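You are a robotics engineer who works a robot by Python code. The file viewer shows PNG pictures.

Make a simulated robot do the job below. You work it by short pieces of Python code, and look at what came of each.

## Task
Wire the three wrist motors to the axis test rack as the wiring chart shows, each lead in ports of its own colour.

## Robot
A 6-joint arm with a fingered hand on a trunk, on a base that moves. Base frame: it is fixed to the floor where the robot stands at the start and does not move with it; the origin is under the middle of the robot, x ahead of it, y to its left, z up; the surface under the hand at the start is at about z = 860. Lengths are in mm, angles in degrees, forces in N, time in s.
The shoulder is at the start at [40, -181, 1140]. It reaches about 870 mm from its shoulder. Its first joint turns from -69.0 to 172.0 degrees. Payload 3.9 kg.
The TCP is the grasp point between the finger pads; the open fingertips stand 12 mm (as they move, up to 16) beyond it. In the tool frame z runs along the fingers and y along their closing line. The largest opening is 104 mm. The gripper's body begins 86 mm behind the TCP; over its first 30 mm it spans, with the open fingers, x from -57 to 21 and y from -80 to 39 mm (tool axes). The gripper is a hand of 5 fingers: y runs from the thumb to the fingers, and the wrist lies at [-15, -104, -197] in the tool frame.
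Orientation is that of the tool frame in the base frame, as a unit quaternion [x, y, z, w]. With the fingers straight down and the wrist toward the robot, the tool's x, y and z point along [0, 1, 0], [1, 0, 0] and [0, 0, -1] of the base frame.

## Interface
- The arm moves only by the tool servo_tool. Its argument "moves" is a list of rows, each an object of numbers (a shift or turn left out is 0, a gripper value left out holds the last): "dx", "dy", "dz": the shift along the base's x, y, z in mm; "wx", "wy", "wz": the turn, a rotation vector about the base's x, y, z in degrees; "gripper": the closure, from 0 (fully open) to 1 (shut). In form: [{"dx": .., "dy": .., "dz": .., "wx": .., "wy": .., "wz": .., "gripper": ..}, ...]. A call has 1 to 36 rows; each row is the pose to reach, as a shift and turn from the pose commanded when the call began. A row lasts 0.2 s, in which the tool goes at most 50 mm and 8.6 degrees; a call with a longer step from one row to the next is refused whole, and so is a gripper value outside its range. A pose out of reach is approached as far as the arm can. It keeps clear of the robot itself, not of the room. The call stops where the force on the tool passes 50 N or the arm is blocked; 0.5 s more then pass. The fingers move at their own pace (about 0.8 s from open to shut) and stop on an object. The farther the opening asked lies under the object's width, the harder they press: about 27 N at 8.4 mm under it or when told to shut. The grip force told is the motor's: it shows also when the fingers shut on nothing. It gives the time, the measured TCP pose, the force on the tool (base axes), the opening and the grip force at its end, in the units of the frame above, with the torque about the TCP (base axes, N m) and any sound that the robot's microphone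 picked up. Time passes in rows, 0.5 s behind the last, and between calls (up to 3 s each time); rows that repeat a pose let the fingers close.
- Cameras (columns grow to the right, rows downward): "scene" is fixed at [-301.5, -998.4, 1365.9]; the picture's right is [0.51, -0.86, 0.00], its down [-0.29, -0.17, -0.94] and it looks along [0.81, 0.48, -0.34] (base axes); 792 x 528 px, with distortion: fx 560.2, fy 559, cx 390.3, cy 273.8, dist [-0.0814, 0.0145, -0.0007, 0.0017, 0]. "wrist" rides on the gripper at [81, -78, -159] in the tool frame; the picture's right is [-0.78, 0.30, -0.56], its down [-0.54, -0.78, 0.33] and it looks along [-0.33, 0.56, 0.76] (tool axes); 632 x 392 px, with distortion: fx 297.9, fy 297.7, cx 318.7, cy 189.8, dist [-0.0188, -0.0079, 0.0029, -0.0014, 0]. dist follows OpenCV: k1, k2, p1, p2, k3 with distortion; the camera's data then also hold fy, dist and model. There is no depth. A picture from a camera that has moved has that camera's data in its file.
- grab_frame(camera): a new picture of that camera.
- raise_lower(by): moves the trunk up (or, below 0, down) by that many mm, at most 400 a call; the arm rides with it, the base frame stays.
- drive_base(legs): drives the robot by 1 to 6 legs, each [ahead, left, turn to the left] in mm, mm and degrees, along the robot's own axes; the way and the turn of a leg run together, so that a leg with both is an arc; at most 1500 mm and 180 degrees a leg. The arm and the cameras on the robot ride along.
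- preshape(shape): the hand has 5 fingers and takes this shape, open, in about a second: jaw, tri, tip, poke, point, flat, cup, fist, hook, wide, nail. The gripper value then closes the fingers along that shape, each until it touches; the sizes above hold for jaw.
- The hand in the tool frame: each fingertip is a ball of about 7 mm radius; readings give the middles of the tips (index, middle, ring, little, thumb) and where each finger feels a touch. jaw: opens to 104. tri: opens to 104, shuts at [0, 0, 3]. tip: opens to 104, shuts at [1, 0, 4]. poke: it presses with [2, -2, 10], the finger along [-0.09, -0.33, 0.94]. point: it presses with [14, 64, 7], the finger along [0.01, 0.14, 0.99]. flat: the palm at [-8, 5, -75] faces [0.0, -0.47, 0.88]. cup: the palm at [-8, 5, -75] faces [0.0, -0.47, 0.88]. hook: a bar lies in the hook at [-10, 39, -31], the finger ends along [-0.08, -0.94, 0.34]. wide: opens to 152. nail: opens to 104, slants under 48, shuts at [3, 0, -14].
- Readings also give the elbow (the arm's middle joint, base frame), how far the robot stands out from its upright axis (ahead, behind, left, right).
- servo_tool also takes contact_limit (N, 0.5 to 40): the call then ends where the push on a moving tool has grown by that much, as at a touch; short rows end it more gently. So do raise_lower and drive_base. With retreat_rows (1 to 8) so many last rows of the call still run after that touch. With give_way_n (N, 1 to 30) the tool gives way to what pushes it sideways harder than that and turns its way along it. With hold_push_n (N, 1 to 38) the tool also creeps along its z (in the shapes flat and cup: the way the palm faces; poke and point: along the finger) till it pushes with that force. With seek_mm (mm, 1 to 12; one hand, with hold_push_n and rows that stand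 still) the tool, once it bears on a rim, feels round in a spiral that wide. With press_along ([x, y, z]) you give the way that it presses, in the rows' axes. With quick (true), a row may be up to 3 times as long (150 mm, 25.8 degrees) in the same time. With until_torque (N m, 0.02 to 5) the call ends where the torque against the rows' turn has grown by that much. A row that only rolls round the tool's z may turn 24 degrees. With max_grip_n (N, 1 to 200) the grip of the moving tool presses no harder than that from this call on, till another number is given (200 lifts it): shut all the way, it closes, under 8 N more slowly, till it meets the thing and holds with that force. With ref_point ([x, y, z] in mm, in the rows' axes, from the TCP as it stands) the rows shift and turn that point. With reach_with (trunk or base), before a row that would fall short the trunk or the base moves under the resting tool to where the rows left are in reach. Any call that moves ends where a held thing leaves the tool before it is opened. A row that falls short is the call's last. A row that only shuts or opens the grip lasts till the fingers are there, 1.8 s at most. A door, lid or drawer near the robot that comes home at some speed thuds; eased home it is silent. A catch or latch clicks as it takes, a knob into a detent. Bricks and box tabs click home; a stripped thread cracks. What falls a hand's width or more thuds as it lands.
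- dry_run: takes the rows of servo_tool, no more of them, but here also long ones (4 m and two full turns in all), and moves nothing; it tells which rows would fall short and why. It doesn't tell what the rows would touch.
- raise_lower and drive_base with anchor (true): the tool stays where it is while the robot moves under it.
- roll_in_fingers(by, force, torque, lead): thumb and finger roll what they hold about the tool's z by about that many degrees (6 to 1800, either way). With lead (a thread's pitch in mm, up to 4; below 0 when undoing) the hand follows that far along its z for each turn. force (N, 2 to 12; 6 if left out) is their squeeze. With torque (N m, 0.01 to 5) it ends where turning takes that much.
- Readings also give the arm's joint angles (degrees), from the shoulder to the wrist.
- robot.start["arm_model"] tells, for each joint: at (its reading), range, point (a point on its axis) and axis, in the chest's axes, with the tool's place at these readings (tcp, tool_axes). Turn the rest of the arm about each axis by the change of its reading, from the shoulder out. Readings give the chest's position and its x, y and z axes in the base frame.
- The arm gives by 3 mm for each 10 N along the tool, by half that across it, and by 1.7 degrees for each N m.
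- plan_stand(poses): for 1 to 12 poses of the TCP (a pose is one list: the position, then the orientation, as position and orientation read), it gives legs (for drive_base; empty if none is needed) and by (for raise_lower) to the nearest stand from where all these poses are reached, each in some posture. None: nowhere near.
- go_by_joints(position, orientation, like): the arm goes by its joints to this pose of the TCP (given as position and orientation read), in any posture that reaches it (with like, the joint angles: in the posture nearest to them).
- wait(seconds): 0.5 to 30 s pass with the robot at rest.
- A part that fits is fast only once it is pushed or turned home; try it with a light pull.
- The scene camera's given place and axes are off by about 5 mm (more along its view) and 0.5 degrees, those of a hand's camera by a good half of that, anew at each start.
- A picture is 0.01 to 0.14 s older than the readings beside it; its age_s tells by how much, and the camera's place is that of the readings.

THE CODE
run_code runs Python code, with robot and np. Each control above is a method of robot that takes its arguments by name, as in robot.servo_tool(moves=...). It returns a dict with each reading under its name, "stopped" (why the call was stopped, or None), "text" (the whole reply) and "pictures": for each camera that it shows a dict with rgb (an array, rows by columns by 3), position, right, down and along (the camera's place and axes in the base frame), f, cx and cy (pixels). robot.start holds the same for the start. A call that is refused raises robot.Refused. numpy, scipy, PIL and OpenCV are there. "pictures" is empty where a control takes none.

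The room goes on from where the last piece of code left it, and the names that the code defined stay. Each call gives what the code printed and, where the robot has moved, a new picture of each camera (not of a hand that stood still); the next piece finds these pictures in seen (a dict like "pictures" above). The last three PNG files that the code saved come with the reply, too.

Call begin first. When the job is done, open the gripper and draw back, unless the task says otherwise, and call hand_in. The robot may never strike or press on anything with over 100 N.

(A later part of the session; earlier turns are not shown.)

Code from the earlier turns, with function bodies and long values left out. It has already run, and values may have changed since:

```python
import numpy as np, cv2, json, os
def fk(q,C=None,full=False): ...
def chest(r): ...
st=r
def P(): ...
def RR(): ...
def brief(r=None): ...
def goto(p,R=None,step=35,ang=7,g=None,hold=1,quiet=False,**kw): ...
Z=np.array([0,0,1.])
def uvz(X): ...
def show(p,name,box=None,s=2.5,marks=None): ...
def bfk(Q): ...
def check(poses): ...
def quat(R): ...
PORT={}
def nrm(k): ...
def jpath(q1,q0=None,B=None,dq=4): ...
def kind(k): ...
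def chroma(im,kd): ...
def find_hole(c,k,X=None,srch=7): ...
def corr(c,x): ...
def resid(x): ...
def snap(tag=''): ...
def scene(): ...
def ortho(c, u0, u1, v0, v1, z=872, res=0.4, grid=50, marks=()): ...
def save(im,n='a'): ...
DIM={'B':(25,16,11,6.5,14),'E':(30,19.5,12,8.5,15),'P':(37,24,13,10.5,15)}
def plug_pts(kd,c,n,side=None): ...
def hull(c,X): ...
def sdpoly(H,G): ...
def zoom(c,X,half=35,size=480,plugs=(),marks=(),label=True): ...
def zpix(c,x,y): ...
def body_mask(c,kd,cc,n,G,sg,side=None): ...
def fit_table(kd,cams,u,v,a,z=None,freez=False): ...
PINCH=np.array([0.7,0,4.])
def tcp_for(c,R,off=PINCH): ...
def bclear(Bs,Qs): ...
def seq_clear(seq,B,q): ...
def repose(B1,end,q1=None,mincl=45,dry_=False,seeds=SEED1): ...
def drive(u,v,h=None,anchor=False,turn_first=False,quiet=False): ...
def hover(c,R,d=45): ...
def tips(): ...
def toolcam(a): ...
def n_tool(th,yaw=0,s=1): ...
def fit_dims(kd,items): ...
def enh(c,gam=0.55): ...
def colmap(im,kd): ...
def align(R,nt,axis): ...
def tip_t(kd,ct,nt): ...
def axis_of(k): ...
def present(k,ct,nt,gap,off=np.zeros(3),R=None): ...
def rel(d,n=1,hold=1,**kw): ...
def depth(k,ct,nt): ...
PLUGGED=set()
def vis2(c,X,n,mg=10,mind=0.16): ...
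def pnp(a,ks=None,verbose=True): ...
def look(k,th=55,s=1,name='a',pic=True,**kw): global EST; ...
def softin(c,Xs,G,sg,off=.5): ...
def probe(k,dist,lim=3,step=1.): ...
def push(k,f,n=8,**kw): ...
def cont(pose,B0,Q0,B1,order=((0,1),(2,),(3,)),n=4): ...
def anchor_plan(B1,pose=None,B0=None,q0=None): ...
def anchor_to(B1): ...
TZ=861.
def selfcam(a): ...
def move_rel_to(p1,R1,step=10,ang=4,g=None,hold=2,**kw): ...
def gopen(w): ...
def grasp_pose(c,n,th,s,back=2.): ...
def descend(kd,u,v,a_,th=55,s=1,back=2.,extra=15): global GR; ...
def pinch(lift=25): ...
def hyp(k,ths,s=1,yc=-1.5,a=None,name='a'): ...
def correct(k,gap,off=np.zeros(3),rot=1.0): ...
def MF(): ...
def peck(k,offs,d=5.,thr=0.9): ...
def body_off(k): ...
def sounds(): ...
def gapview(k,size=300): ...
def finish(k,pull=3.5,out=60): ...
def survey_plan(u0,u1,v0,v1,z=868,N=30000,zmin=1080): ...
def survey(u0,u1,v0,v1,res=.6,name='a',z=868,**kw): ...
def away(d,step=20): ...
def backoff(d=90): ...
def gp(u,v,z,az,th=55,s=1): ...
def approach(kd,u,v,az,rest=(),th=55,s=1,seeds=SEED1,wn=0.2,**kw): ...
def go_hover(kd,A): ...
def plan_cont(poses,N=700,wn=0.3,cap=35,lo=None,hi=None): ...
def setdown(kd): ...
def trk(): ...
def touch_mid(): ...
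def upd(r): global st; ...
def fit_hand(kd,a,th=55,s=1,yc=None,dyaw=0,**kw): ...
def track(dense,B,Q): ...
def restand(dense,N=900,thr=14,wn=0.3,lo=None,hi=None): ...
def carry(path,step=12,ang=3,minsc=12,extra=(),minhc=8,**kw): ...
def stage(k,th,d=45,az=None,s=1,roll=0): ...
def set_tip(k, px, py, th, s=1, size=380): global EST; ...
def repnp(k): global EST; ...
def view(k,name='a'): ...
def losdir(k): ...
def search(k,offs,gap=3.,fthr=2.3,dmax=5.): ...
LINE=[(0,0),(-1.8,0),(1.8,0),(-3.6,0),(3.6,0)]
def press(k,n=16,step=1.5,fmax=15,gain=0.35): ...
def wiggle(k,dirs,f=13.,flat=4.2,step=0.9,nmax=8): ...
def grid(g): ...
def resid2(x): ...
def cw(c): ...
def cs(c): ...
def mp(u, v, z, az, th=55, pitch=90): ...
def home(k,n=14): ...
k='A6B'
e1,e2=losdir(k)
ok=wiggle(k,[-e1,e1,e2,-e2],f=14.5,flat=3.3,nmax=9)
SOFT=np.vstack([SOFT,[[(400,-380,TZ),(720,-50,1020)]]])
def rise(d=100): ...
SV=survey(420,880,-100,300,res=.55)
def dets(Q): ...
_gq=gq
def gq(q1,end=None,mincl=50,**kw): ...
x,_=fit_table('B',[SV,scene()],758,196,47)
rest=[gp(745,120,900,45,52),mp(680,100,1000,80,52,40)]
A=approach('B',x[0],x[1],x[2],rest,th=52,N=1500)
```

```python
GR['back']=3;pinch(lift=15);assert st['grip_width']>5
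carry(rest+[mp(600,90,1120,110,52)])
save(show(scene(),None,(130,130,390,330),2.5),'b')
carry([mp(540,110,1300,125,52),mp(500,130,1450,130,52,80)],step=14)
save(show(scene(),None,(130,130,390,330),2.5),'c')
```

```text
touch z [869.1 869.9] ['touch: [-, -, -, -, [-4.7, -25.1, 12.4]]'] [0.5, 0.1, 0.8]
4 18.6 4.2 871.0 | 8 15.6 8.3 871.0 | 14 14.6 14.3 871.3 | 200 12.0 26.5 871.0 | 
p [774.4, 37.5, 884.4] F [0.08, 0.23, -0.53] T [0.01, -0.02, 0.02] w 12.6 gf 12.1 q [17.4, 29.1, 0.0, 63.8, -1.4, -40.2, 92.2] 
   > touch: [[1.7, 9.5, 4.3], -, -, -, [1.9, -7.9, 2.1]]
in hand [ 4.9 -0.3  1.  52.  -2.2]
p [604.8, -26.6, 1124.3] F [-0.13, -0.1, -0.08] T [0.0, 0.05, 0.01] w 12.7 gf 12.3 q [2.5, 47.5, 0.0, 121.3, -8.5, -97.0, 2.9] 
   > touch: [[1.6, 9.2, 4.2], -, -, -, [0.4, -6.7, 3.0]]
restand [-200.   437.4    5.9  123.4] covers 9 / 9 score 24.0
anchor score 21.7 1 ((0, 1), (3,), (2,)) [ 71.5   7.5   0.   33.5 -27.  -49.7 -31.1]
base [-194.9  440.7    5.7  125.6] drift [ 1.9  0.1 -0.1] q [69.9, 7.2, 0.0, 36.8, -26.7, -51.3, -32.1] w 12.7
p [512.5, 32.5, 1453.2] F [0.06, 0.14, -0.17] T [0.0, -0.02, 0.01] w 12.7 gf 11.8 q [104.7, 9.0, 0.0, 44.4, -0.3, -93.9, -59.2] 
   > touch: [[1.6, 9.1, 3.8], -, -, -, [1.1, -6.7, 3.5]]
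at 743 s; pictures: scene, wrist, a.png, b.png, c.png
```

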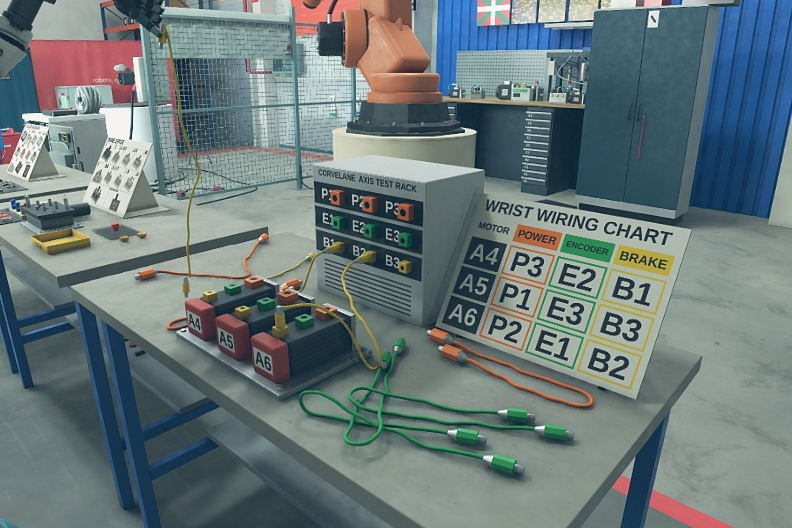

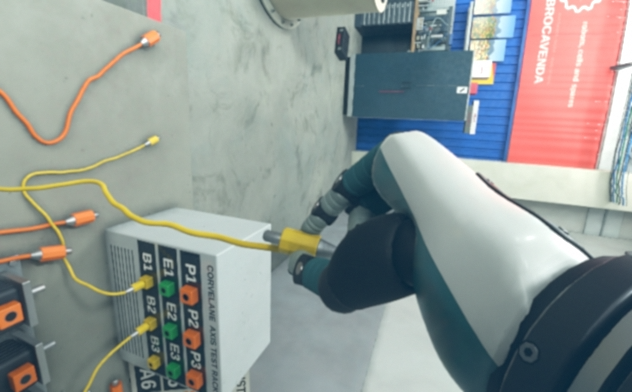

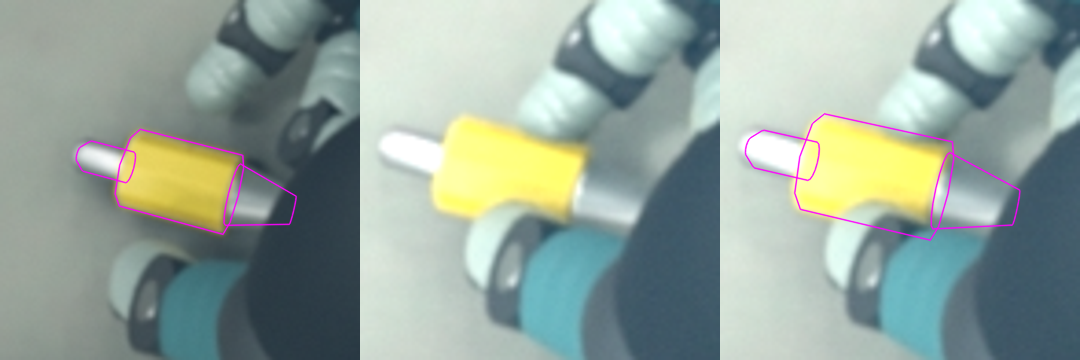

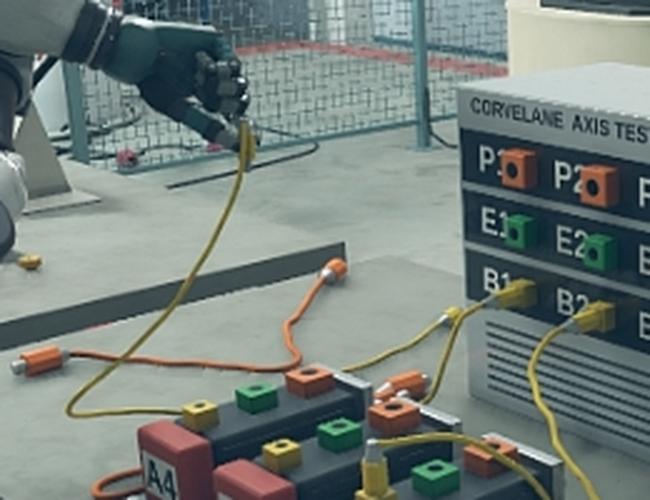

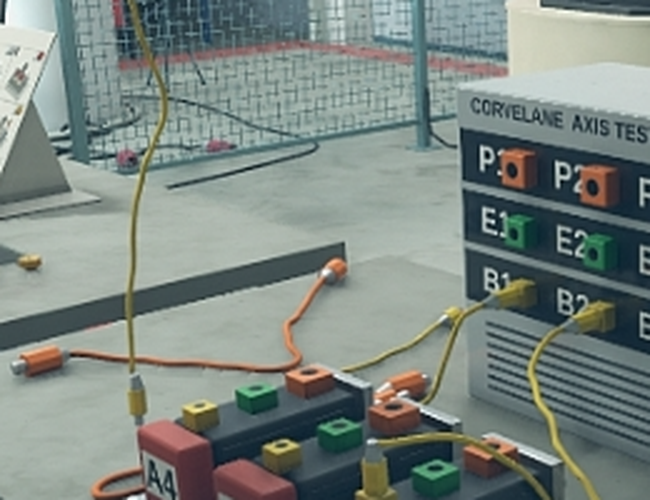

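```python
carry([mp(510,190,1450,130,52,80),mp(505,170,1415,132,52,85),mp(480,30,1330,138,52),mp(445,-140,1150,140,52),stage('A5B',53,22,140)],extra=[stage('A5B',56,-25,140)],minsc=16,thr=22)
look('A5B',th=54,pic=False);hyp('A5B',(48,54,60),yc=None)
```

```text
p [375.5, -279.7, 1011.9] F [0.33, 0.06, -0.27] T [0.0, 0.0, -0.02] w 13.1 gf 12.4 q [30.3, 58.6, 0.0, 61.1, 77.4, -46.1, -96.9] 
   > touch: [[1.4, 8.8, 3.8], -, -, -, [1.6, -7.0, 3.5]]
pnp ['A4B', 'A4E', 'A4P', 'A5B', 'A5E', 'A5P', 'A6E', 'A6P'] shift uvz [0.1 0.3 1.6] [0.07, -0.05, -0.04] res 0.2
fit [ 3.8 -0.3  1.  53.8 -4.5] tip-port uvz [ 1.4  1.2 23. ] axis err [ 2.6 -3.5  0. ]
48 [ 3.5  0.1  0.9 48.  -3.7]
54 [ 3.8 -0.3  1.  53.8 -4.5]
60 [ 4.  -0.6  1.  59.9 -4.9]
at 761 s; pictures: scene, wrist, a.png
```

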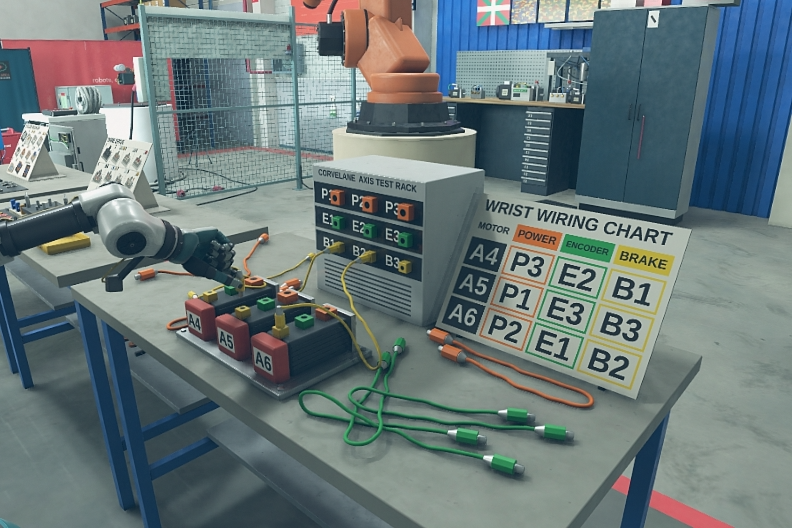

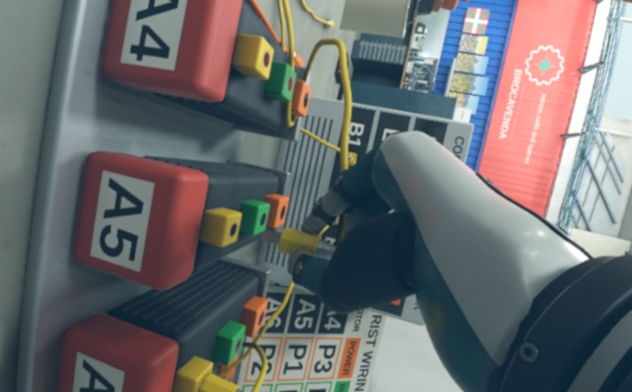

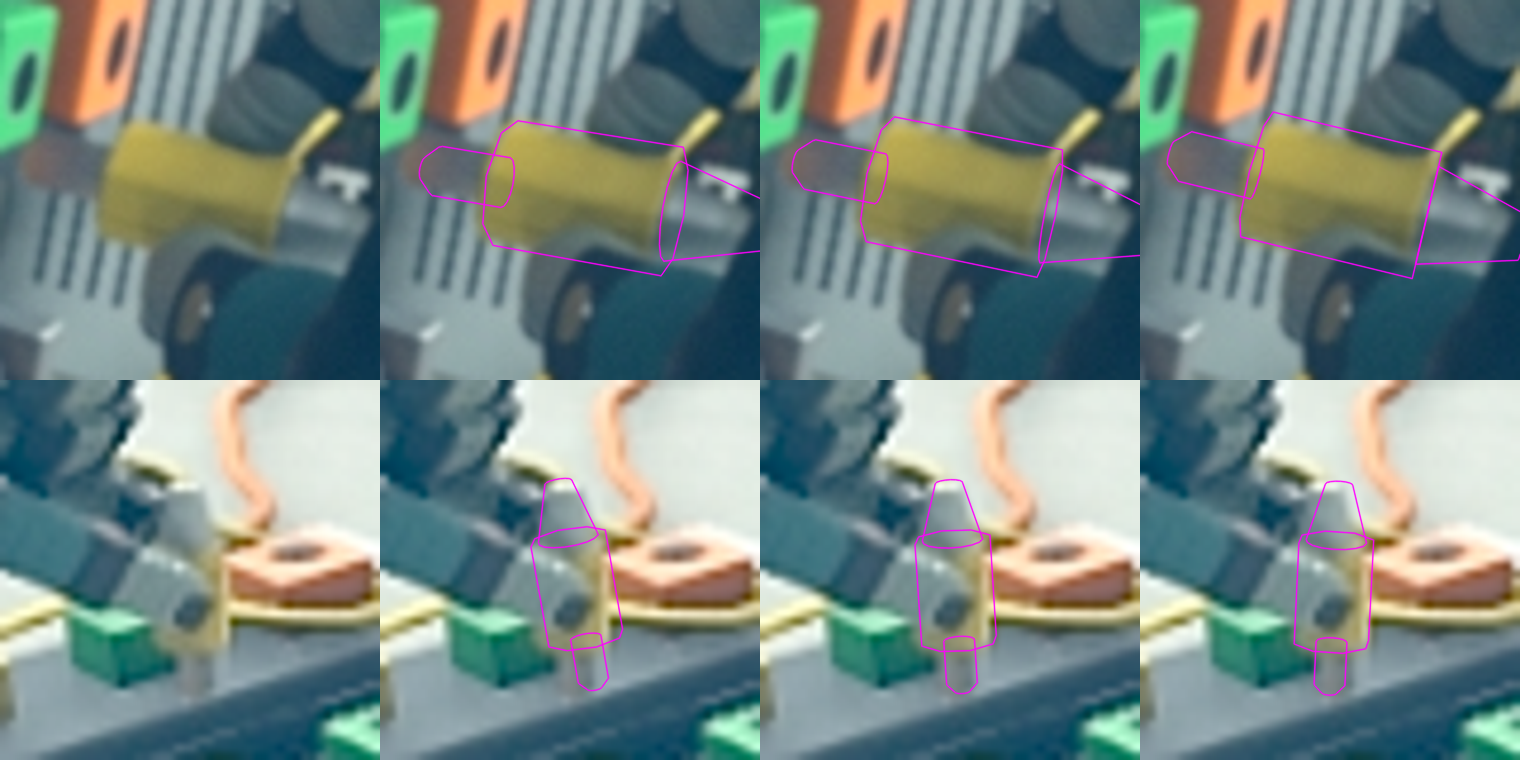

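```python
def seat(k,first=-1,fmax=13.5,f=14.5,flat=3.5):
    ok=press(k,14,fmax=fmax)
    if not ok:
        e1,e2=losdir(k);ok=wiggle(k,[first*e1,-first*e1,e2,-e2],f=f,flat=flat,nmax=9)
    if ok: rel(axis_of(k)*1.0,1,hold=1);finish(k)
    else: repnp(k);view(k,'b')
    return ok
def find(k,px,py,th,rot=1.,offs=LINE,**kw):
    set_tip(k,px,py,th);repnp(k);correct(k,9,rot=rot);repnp(k);correct(k,3,rot=0);repnp(k);view(k,'c')
    ok=search(k,offs,**kw);repnp(k)
    if not ok:view(k,'b')
    return ok
k='A5B'
if find(k,25,162,56.5): seat(k)
```

```text
axial 4.8 (fit 3.9 ) yaw -7.1 y 0.1
pnp ['A4B', 'A4E', 'A4P', 'A5B', 'A5E', 'A5P', 'A6E', 'A6P'] shift uvz [-0.   0.4  1.6] [0.07, -0.03, -0.03] res 0.2
tip-port [-0.5  1.3 22.2]
corr [ -3.5  -2.9 -13.2]
pnp ['A4B', 'A4P', 'A5B', 'A5P'] shift uvz [1.  1.3 2.2] [0.13, 0.05, 0.01] res 0.3
tip-port [-0.8 -0.8  9.6]
corr [ 0.8  0.8 -6.6]
pnp ['A4B', 'A5B'] shift uvz [0.1 0.9 2.4] [0.08, -0.02, 0.01] res 0.1
tip-port [1.  0.4 3.8]
off (0, 0) [-0.1, 0.5, 0.6, 1.4] lat [-1.   0.1  0. ]
pnp ['A4B'] shift uvz [0.1 0.2 0.9] [0.1, -0.02, -0.01] res 0.1
tip-port [ 0.5 -0.6 -3.6]
2.2:1.9(-0.6,0.3) 3.1:3.9(-0.5,1.1) 3.3:4.3(-0.2,0.9) 5.2:3.5(0.4,0.8) 5.8:5.2(0.6,0.8) 6.9:6.8(-0.1,1.4) 7.2:7.8(0.0,1.2) 6.9:9.3(0.4,0.9) 7.3:10.7(1.1,0.5) 8.9:11.9(-0.3,1.1) 10.0:13.2(0.3,0.2) 10.3:14.8(-0.4,2.0)
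[ 1.  -0.3  0. ] 0.0:14.3(-1.3,-1.7) 0.1:14.8(-3.2,-1.9) 0.3:13.3(-4.3,-0.6)
[-1.   0.3  0. ] 0.5:14.7(3.3,0.9) 0.2:14.5(1.8,-0.1) 0.2:14.1(1.3,-0.0) 0.3:14.3(-0.2,0.4) 2.3:13.9(-2.1,-0.4) 2.5:14.0(-3.0,-0.8) 1.4:13.3(-3.6,-0.4)
[0.3 1.  0. ] 1.5:13.6(-1.8,2.5) 1.8:14.3(-2.6,1.0) 1.9:14.9(-3.1,1.5) 3.4:12.9(-4.1,-0.3)
[-0.3 -1.   0. ] 3.6:11.9(3.0,1.5) 3.8:13.4(0.7,2.0) 5.0:14.5(-0.2,1.0) 5.0:14.0(-1.8,2.6) 5.3:14.8(-2.1,0.7) 5.5:13.9(-3.7,1.6)
tip-port [ -3.    6.  -20.2]
at 794 s; pictures: scene, wrist, c.png, b.png
```

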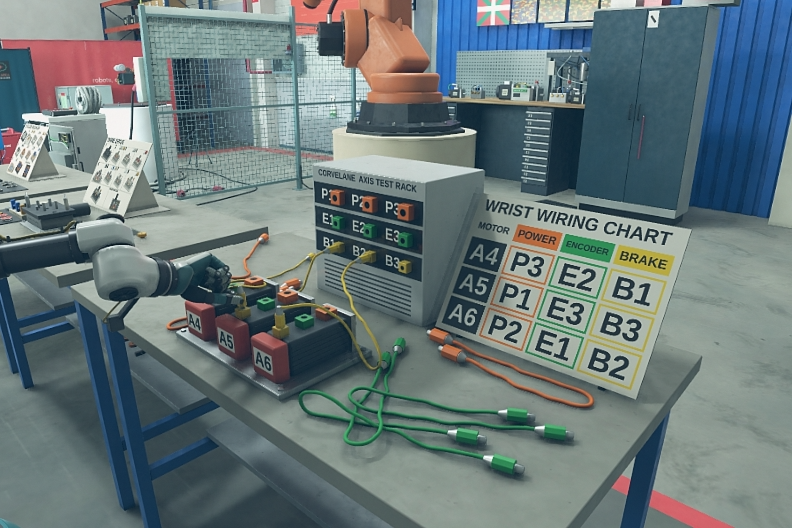

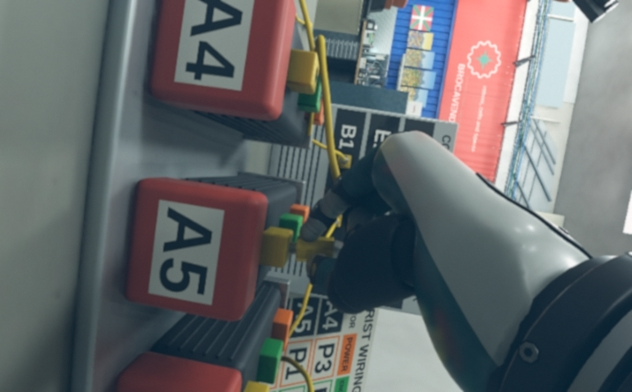

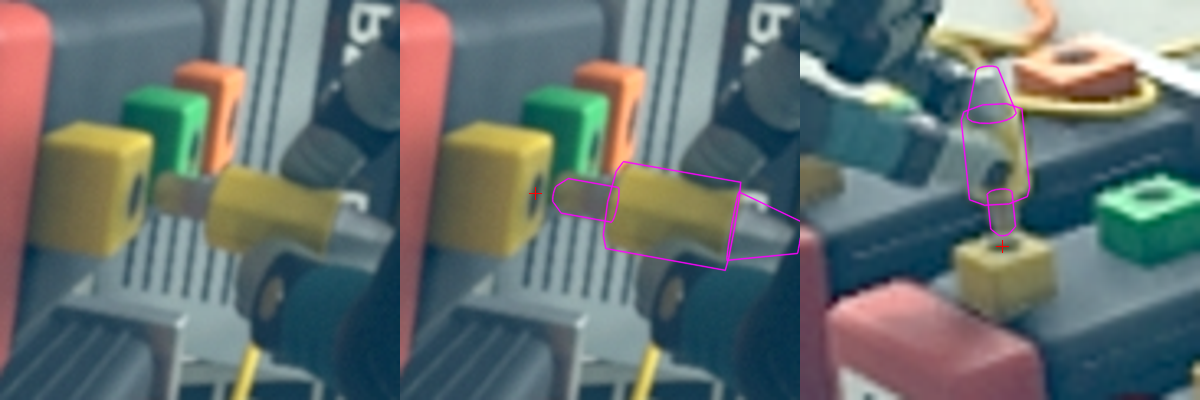

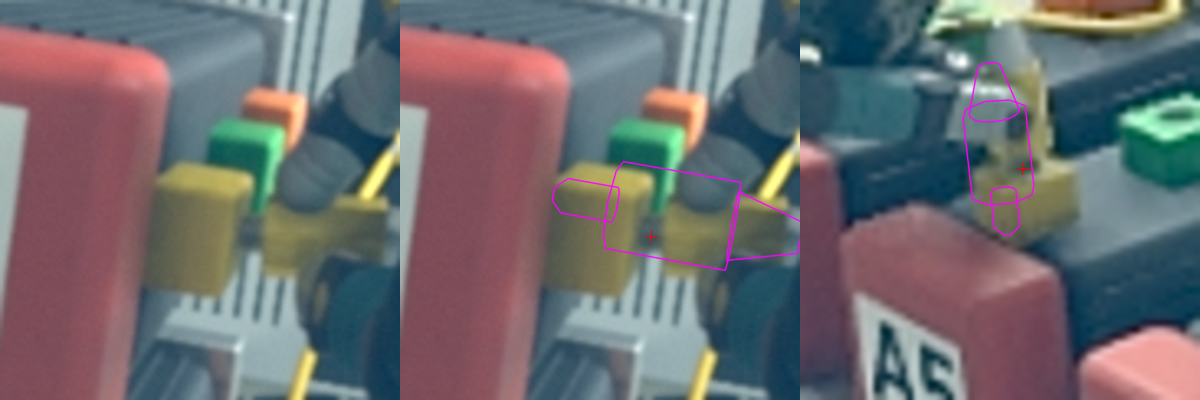

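```python
import inspect
print(brief())
```

```text
p [369.3, -275.0, 971.0] F [0.25, 4.0, 13.87] T [0.11, -0.14, 0.1] w 9.7 gf 26.7 q [25.2, 58.5, 0.0, 55.4, 99.1, -36.7, -114.8] 
   > touch: [[-2.4, 8.0, 7.1], -, -, -, [-9.6, -5.2, 1.2]]
None
at 794 s; pictures: none, as the robot has not moved
```

```python
k='A5B';ax=axis_of(k)
for i in range(8):
    F=np.array(st.get('mean force',st['force']))
    if np.linalg.norm(F)<1.5:break
    rel(np.clip(F*0.3,-2,2),2,hold=2);print(MF(),sounds())
a=repnp(k)
print(tips())
save(np.hstack([zoom(enh(a,.8),PORT[k]-ax*15,45,500),zoom(enh(scene(),.8),PORT[k]-ax*15,60,500)]))
```

```text
[ 0.7  2.8 11.8] []
[ 1.1 -0.2  8.1] []
[ 0.6 -0.5  6.3] []
[-1.2  1.4  4. ] []
[-0.4  0.7  2.6] []
[1.  0.7 2.1] []
[0.  0.5 0.1] []
tip-port [ -2.5   4.4 -19.5]
[[ 377.4 -271.4  970.1]
 [ 336.  -246.5 1010.4]
 [ 334.7 -251.4 1028.8]
 [ 334.  -255.8 1041. ]
 [ 364.7 -288.4  977.5]]
at 800 s; pictures: scene, wrist, a.png
```

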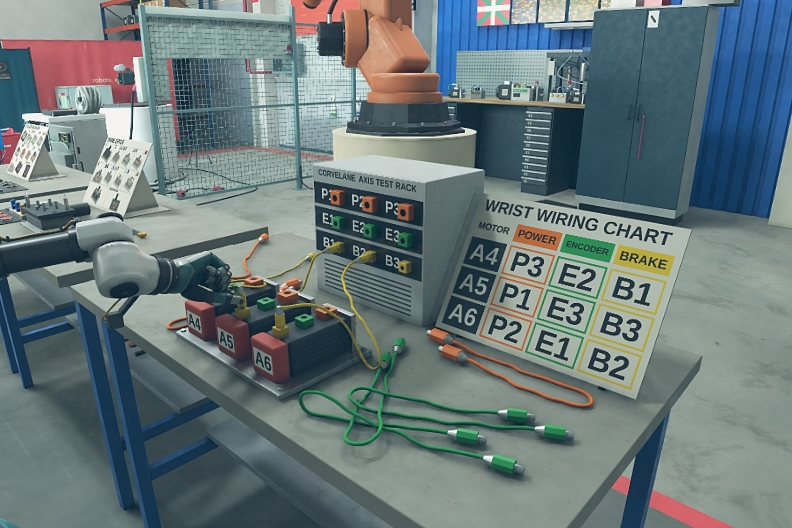

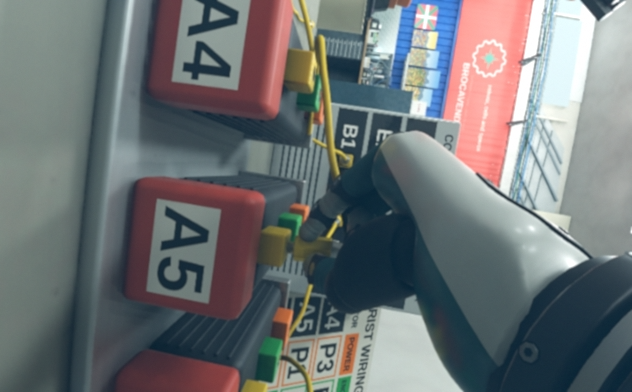

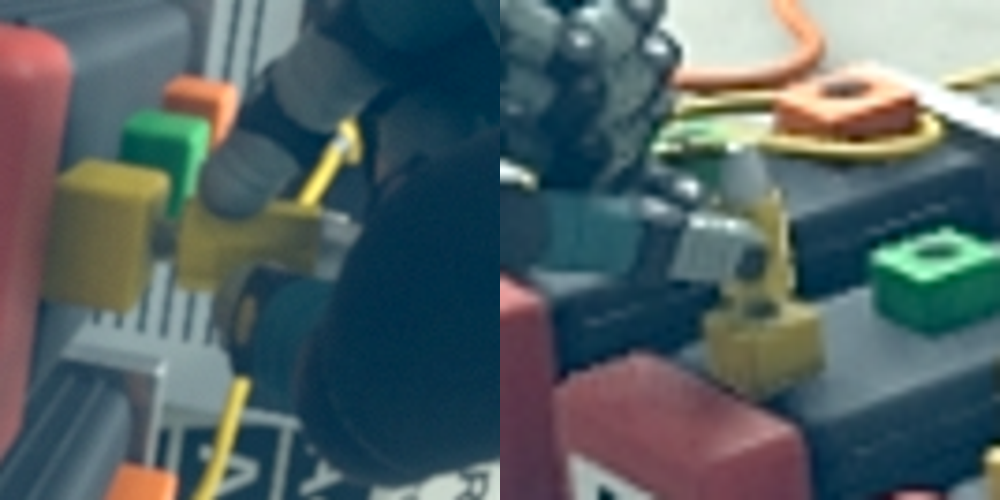

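```python
p,R=EST[:2]
print('pinch rel port',uvz(p+R@PINCH-PORT[k]),'tips',uvz(tips()[[0,4]]-P()+p-PORT[k]),'Y',uvz(R[:,1]),'Zt',uvz(R[:,2]))
W=16.2
upd(robot.servo_tool(moves=[{'gripper':gopen(w)} for w in(W-4,W,W+4,W+8,W+12,W+12)]));print(MF(),sounds());brief()
a=repnp(k);p,R=EST[:2]
print('pinch rel port',uvz(p+R@PINCH-PORT[k]),'tips',uvz(tips()[[0,4]]-P()+p-PORT[k]))
save(np.hstack([zoom(enh(a,.8),PORT[k]-ax*15,45,500),zoom(enh(scene(),.8),PORT[k]-ax*15,60,500)]))
```

```text
pinch rel port [-3.3  4.1  9.5] tips [[ 0.5 12.4 10.5]
 [-8.6 -6.7 18. ]] Y [0.6 0.8 0.1] Zt [ 0.7 -0.5 -0.5]
[-0.2  0.1 -0.1] []
p [369.7, -277.1, 971.9] F [-0.23, 0.12, -0.05] T [0.03, -0.01, -0.01] w 25.9 gf 0.0 q [23.4, 59.2, 0.0, 58.4, 96.7, -35.7, -110.7] 
tip-port [ -2.6   3.9 -19.4]
pinch rel port [-3.4  3.7  9.6] tips [[  9.8  19.1  13. ]
 [-18.2 -12.8   7.7]]
at 802 s; pictures: scene, wrist, a.png
```

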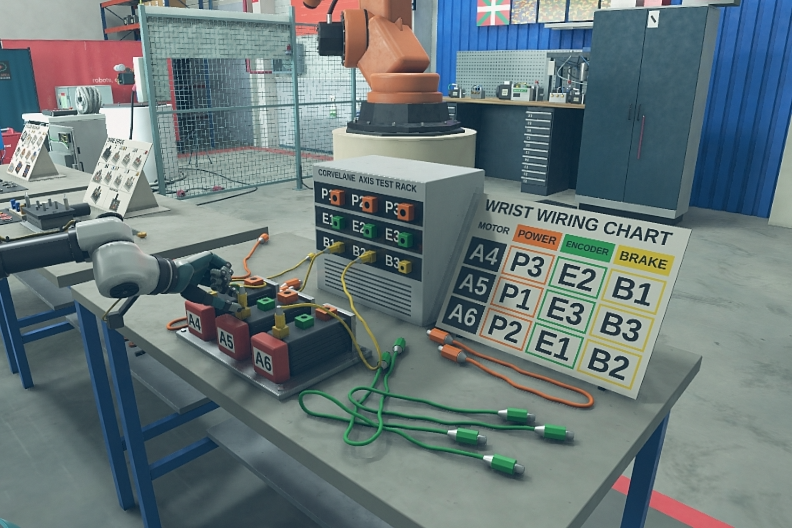

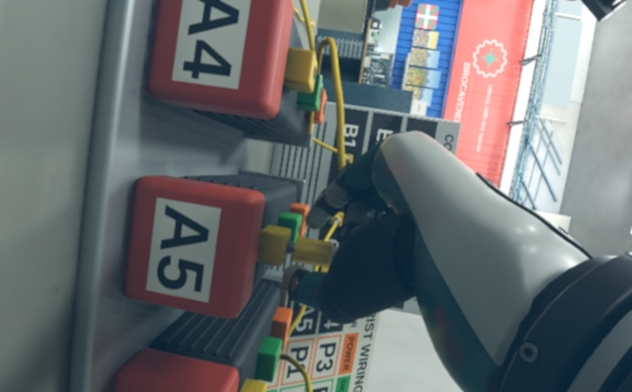

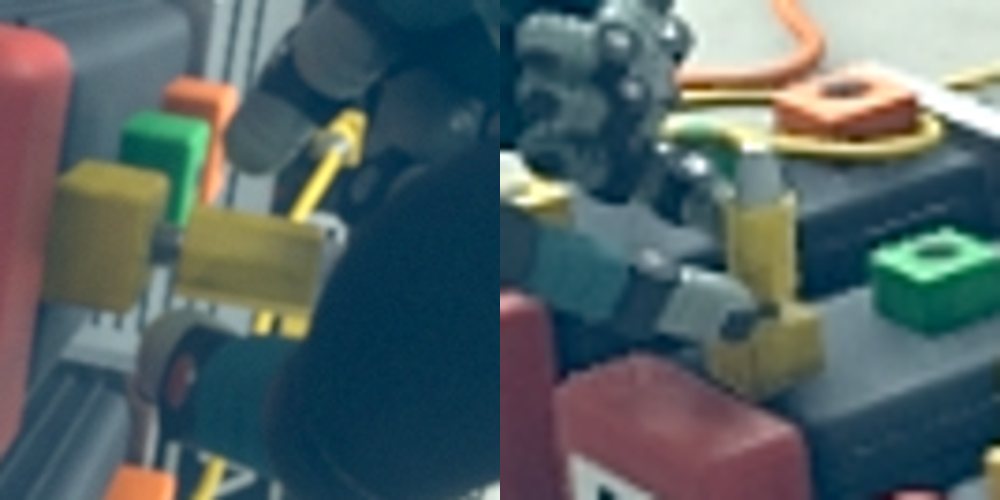

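```python
d=PORT[k]+34*Z-(p+R@PINCH)
rel(d,6,hold=2,contact_limit=4);print(MF(),st['stopped'])
a=repnp(k);p,R=EST[:2]
print('pinch rel port',uvz(p+R@PINCH-PORT[k]),'tips',uvz(tips()[[0,4]]-P()+p-PORT[k]))
t0=np.hstack([zoom(enh(a,.8),PORT[k]-ax*20,45,400),zoom(enh(scene(),.8),PORT[k]-ax*20,60,400)])
for f,m in((4,4),(8,2)):
    upd(robot.servo_tool(moves=[{'gripper':1}]*m,max_grip_n=f));print(f,st['grip_width'],st['grasp_force'],MF())
brief()
a=repnp(k);p,R=EST[:2]
print('pinch rel port',uvz(p+R@PINCH-PORT[k]),'tips',uvz(tips()[[0,4]]-P()+p-PORT[k]))
save(np.vstack([t0,np.hstack([zoom(enh(a,.8),PORT[k]-ax*20,45,400),zoom(enh(scene(),.8),PORT[k]-ax*20,60,400)])]))
```

```text
[-0.3 -0.3 -0.4] None
pnp ['A4B', 'A4P', 'A5B', 'A5P'] shift uvz [-0.2 -0.1  0.5] [0.07, -0.0, 0.02] res 0.2
tip-port [1.8 1.4 8.4]
pinch rel port [ 1.   1.2 37.3] tips [[ 14.2  16.7  40.8]
 [-13.8 -15.3  35.4]]
4 0.0 3.9 [-0.6  0.4  0.3]
8 0.0 4.8 [-0.8  0.4  1.2]
p [373.4, -280.0, 999.3] F [-0.72, 0.59, 1.19] T [0.01, -0.03, 0.02] w 0.0 gf 4.8 q [25.2, 60.3, 0.0, 59.4, 94.0, -37.4, -107.3] 
   > touch: [[1.0, 3.7, 6.8], -, -, -, [0.0, -5.1, 5.9]]
pnp ['A4B', 'A4P', 'A5B', 'A5P'] shift uvz [-0.3 -0.2  0.3] [0.09, -0.02, 0.04] res 0.2
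tip-port [1.3 1.6 8.3]
pinch rel port [ 0.4  1.4 37.3] tips [[ 6.3  6.9 37.2]
 [-5.9 -6.1 37.1]]
at 806 s; pictures: scene, wrist, a.png
```

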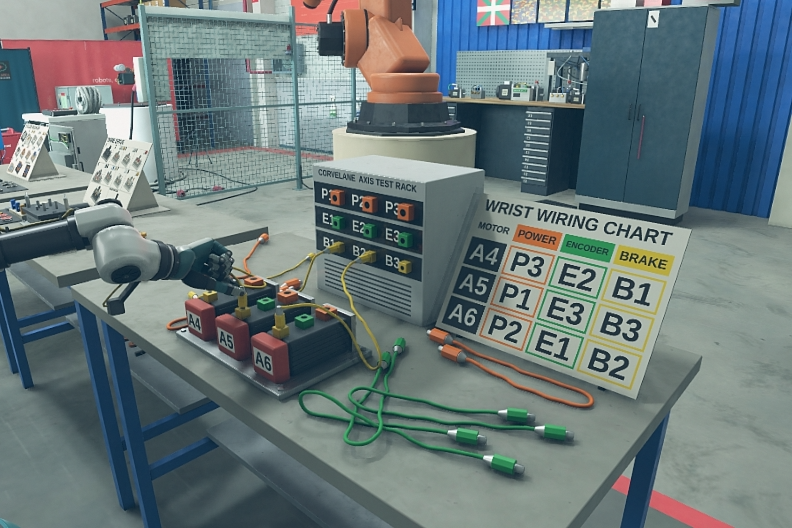

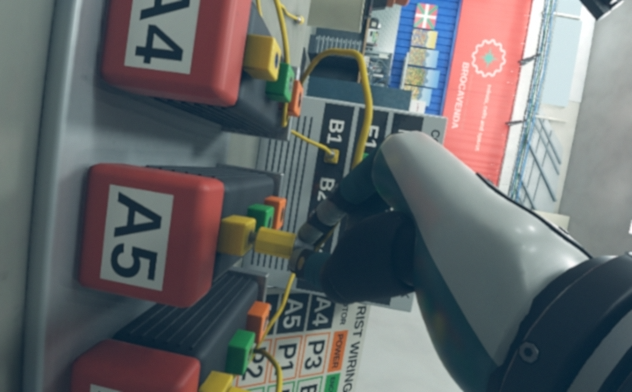

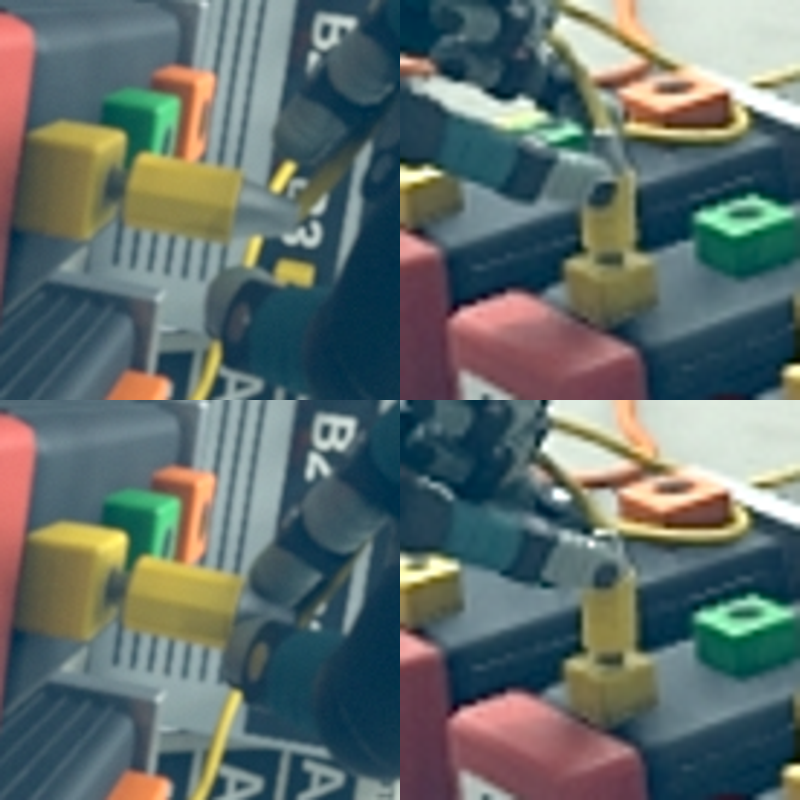

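```python
upd(robot.servo_tool(moves=[{'gripper':1}]*2,max_grip_n=200));print(MF())
ok=press(k,14,step=1.5,fmax=17)
brief()
a=repnp(k);p,R=EST[:2]
print('pinch rel port',uvz(p+R@PINCH-PORT[k]),'tips',uvz(tips()[[0,4]]-P()+p-PORT[k]))
save(np.hstack([zoom(enh(a,.8),PORT[k]-ax*20,45,500),zoom(enh(scene(),.8),PORT[k]-ax*20,60,500)]))
```

```text
[-0.7  0.6  1.5]
1.6:3.0(-0.6,0.4) 2.8:3.7(-0.4,0.4) 3.5:5.3(-0.4,1.3) 3.4:7.0(-0.0,0.6) 3.9:8.0(-0.9,1.5) 5.6:8.0(-0.5,1.4) 6.6:9.8(-0.4,1.7) 6.1:11.4(-0.6,1.4) 6.5:12.7(-0.6,1.8) 8.6:13.8(-0.9,1.6) 10.4:12.0(-0.9,1.7) ['heard: snap']
p [372.0, -277.2, 988.8] F [-0.53, 1.84, 11.96] T [-0.04, -0.11, -0.03] w 0.0 gf 4.9 q [24.4, 59.7, 0.0, 58.8, 95.9, -36.3, -109.7] 
   > touch: [[2.3, 6.3, 8.6], -, -, -, [-3.1, -3.5, 6.0]]
   > heard: snap
pnp ['A4B'] shift uvz [-0.1  0.7  0.6] [0.08, -0.02, 0.01] res 0.1
tip-port [-0.1  4.9 -1.9]
pinch rel port [-1.2  4.7 27.1] tips [[ 4.7 10.9 26.9]
 [-6.  -3.8 30.6]]
at 817 s; pictures: scene, wrist, a.png
```

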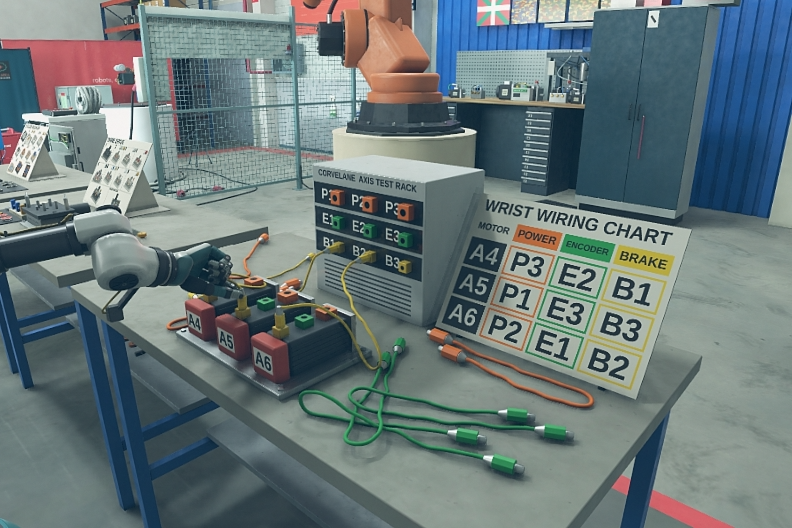

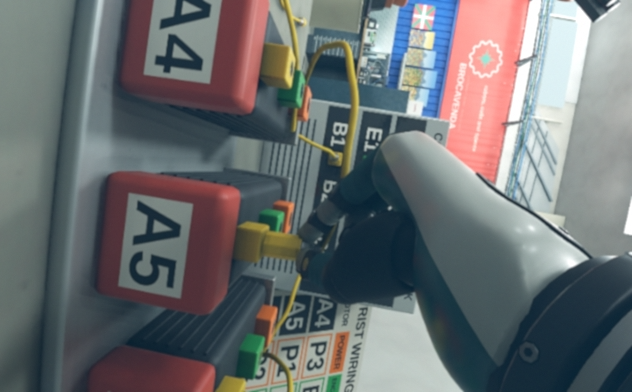

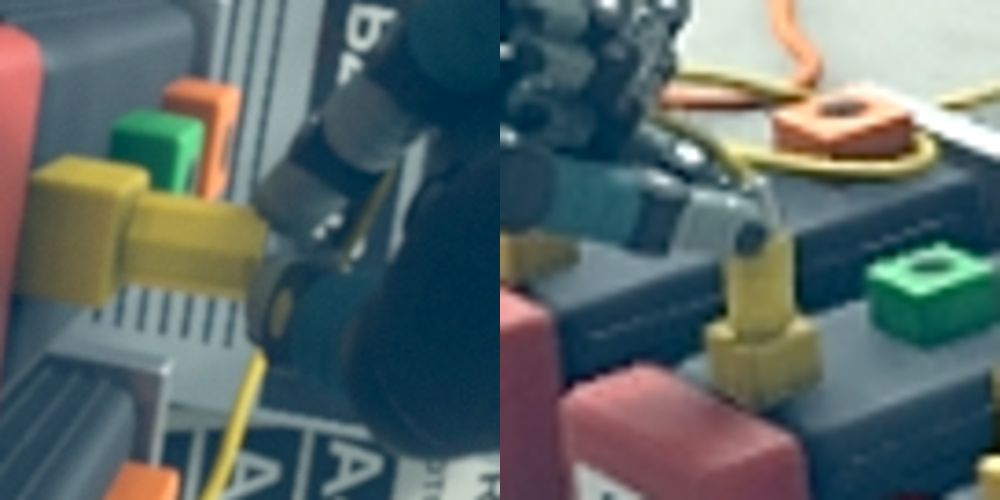

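```python
def release(k,out=60,w=None):
    ax=axis_of(k);W=DIM[kind(k)][1]
    for i in range(8):
        F=np.array(st.get('mean force',st['force']))
        if np.linalg.norm(F)<3:break
        rel(np.clip(F*0.45,-4,4),2,hold=2)
    upd(robot.servo_tool(moves=[{'gripper':gopen(w)} for w in(8,W-4,W+2,W+8,W+14,W+18,W+18)]));print(MF(),sounds())
    PLUGGED.add(k)
    rel(-RR()[:,2]*25-ax*4,4,hold=0,contact_limit=6);rel(-RR()[:,2]*(out-25),4,hold=2);brief()
    a=snap();save(np.hstack([zoom(enh(a,.8),PORT[k]-ax*15,45,400),zoom(enh(scene(),.8),PORT[k]-ax*15,100,400)]))
release(k)
```

```text
[-0.3 -0.1 -0.1] []
p [337.8, -240.8, 1026.8] F [-0.1, -0.16, 0.26] T [-0.04, 0.01, -0.02] w 35.7 gf 0.1 q [-10.1, 85.3, 0.0, 82.1, 121.2, -11.3, -99.3]
at 825 s; pictures: scene, wrist, a.png
```

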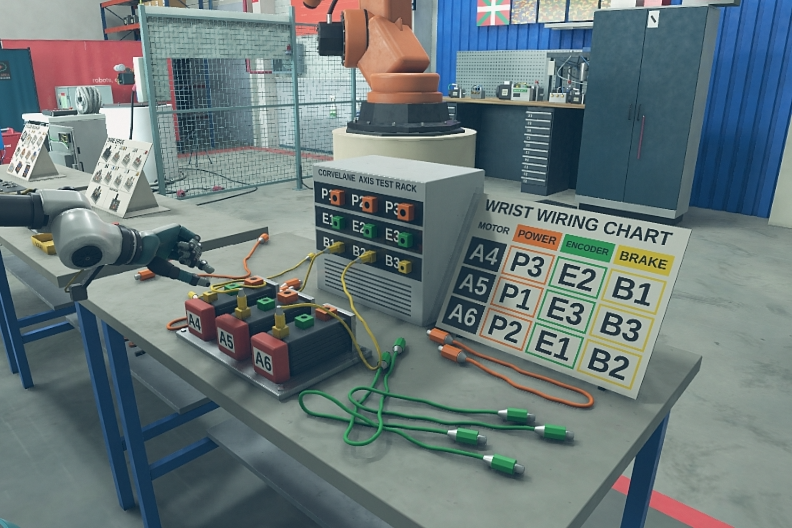

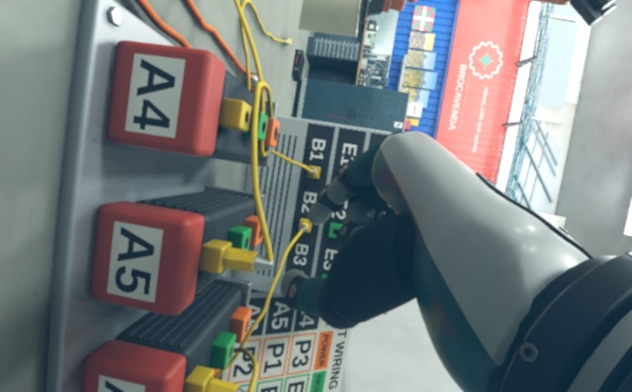

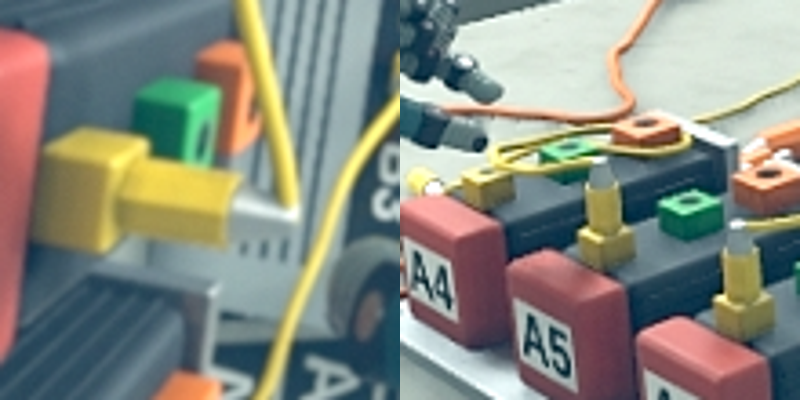

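```python
rise(100)
a=survey(380,900,-200,330,res=.7)
```

```text
path score -99.0 endq [0. 0. 0. 0. 0. 0. 0.] hand clear [90.  4.]
backoff clear 3 3
survey [-199.7  559.7    8.1  125.     9.   111.6    0.   100.7  110.3  -52.1  -56.9] [ 337.2  100.  1243.1] 1.0
repose clear 94 ['J', 'D', 'H', 'J']
  gj err 2.2
  gj err 0.6
p [349.7, 31.3, 1244.3] F [0.23, 0.26, 0.08] T [0.01, 0.01, 0.0] w 35.7 gf 0.1 q [7.5, 114.9, 0.0, 101.1, 112.6, -50.2, -56.9] 
base [-203.5  560.     8.1  123.8]
at 836 s; pictures: scene, wrist, a.png
```

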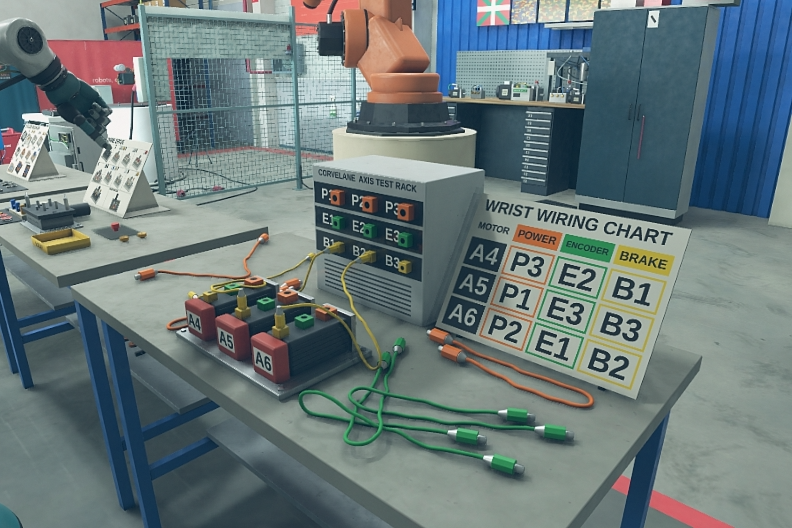

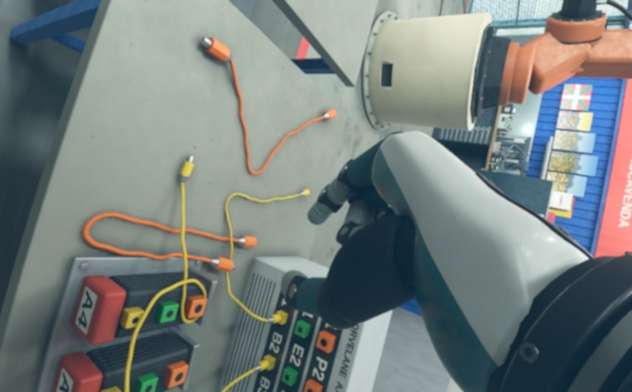

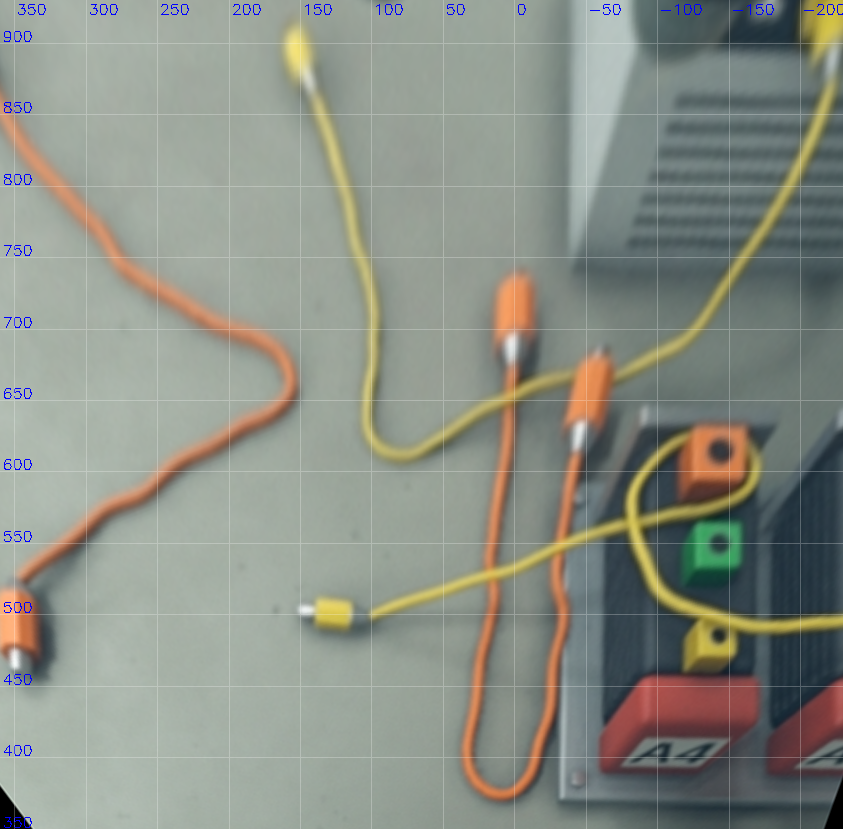

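```python
x,_=fit_table('B',[a],501,127,88);print(x)
u,v,az=x[:3]
A=approach('B',u,v,az,[gp(u,v,1000,az,52),gp(500,60,1150,az-20,52)],th=52,N=1500);print(A[0],A[2]);
go_hover('B',A);descend('B',u,v,az,th=52,back=3)
```

```text
[500.2 126.5  84.9 869.1]
hand clear [ 9. 12.]
stand [-145.   460.3    3.8  136.4] score 26.1 q0 [ 42.5  34.5   0.   70.5  60.9 -74.9  13.2] q1 [ 47.9  41.8   0.   81.2  50.7 -80.6  38.7]
[-145.   460.3    3.8  136.4] 26.113027471285214
repose clear 78 ['J', 'D', 'T', 'H']
  gj err 0.6  gj err 0.4
p [515.8, 23.5, 1023.6] F [0.12, -0.04, -0.15] T [0.01, -0.01, 0.01] w 35.7 gf 0.1 q [41.1, 35.1, 0.0, 73.6, 61.0, -75.2, 15.0] 
base [-142.7  462.3    3.7  135. ]
path score 40.0 endq [ 35.   33.3   0.   62.9  65.3 -64.8   2. ] hand clear [49. 12.]
plug [501.6 126.3  83.7 869.1]
plug [500.1 126.3  83.2 869.1]
at 851 s; pictures: scene, wrist, a.png
```

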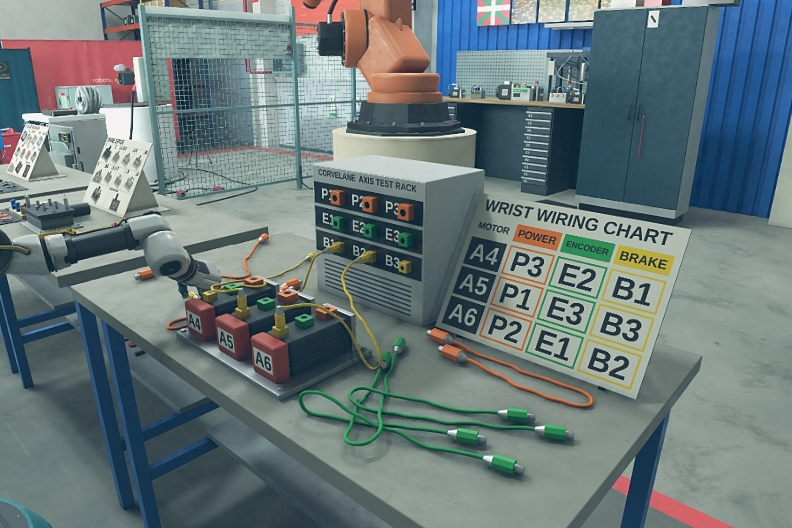

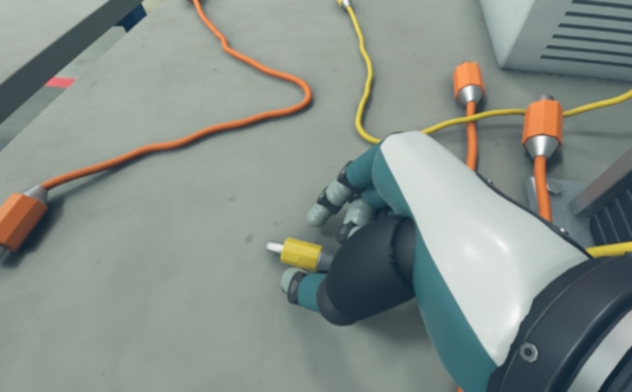

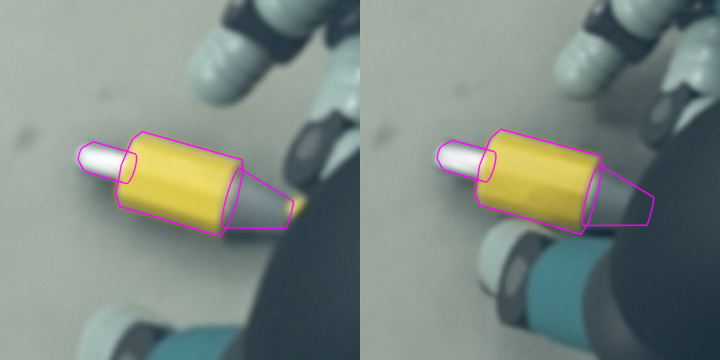

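```python
pinch(lift=25)
```

```text
touch z [868.4 871. ] ['touch: [[-3.9, 24.4, 12.0], -, -, -, -]'] [-0.7, -0.9, 1.6]
4 6.7 4.4 872.1 | 8 5.8 8.2 871.7 | 14 5.8 13.7 871.8 | 200 4.0 27.4 871.7 | 
p [513.9, 20.8, 897.3] F [-0.3, 0.2, 0.13] T [-0.02, -0.02, 0.03] w 4.0 gf 11.7 q [38.5, 30.3, 0.0, 57.0, 61.4, -63.5, 1.2] 
   > touch: [[3.8, 5.7, 5.0], -, -, -, [-1.4, -8.7, 3.0]]
in hand [ -0.4  -1.    0.9  52.1 -22.6]
at 861 s; pictures: scene, wrist, a.png
```

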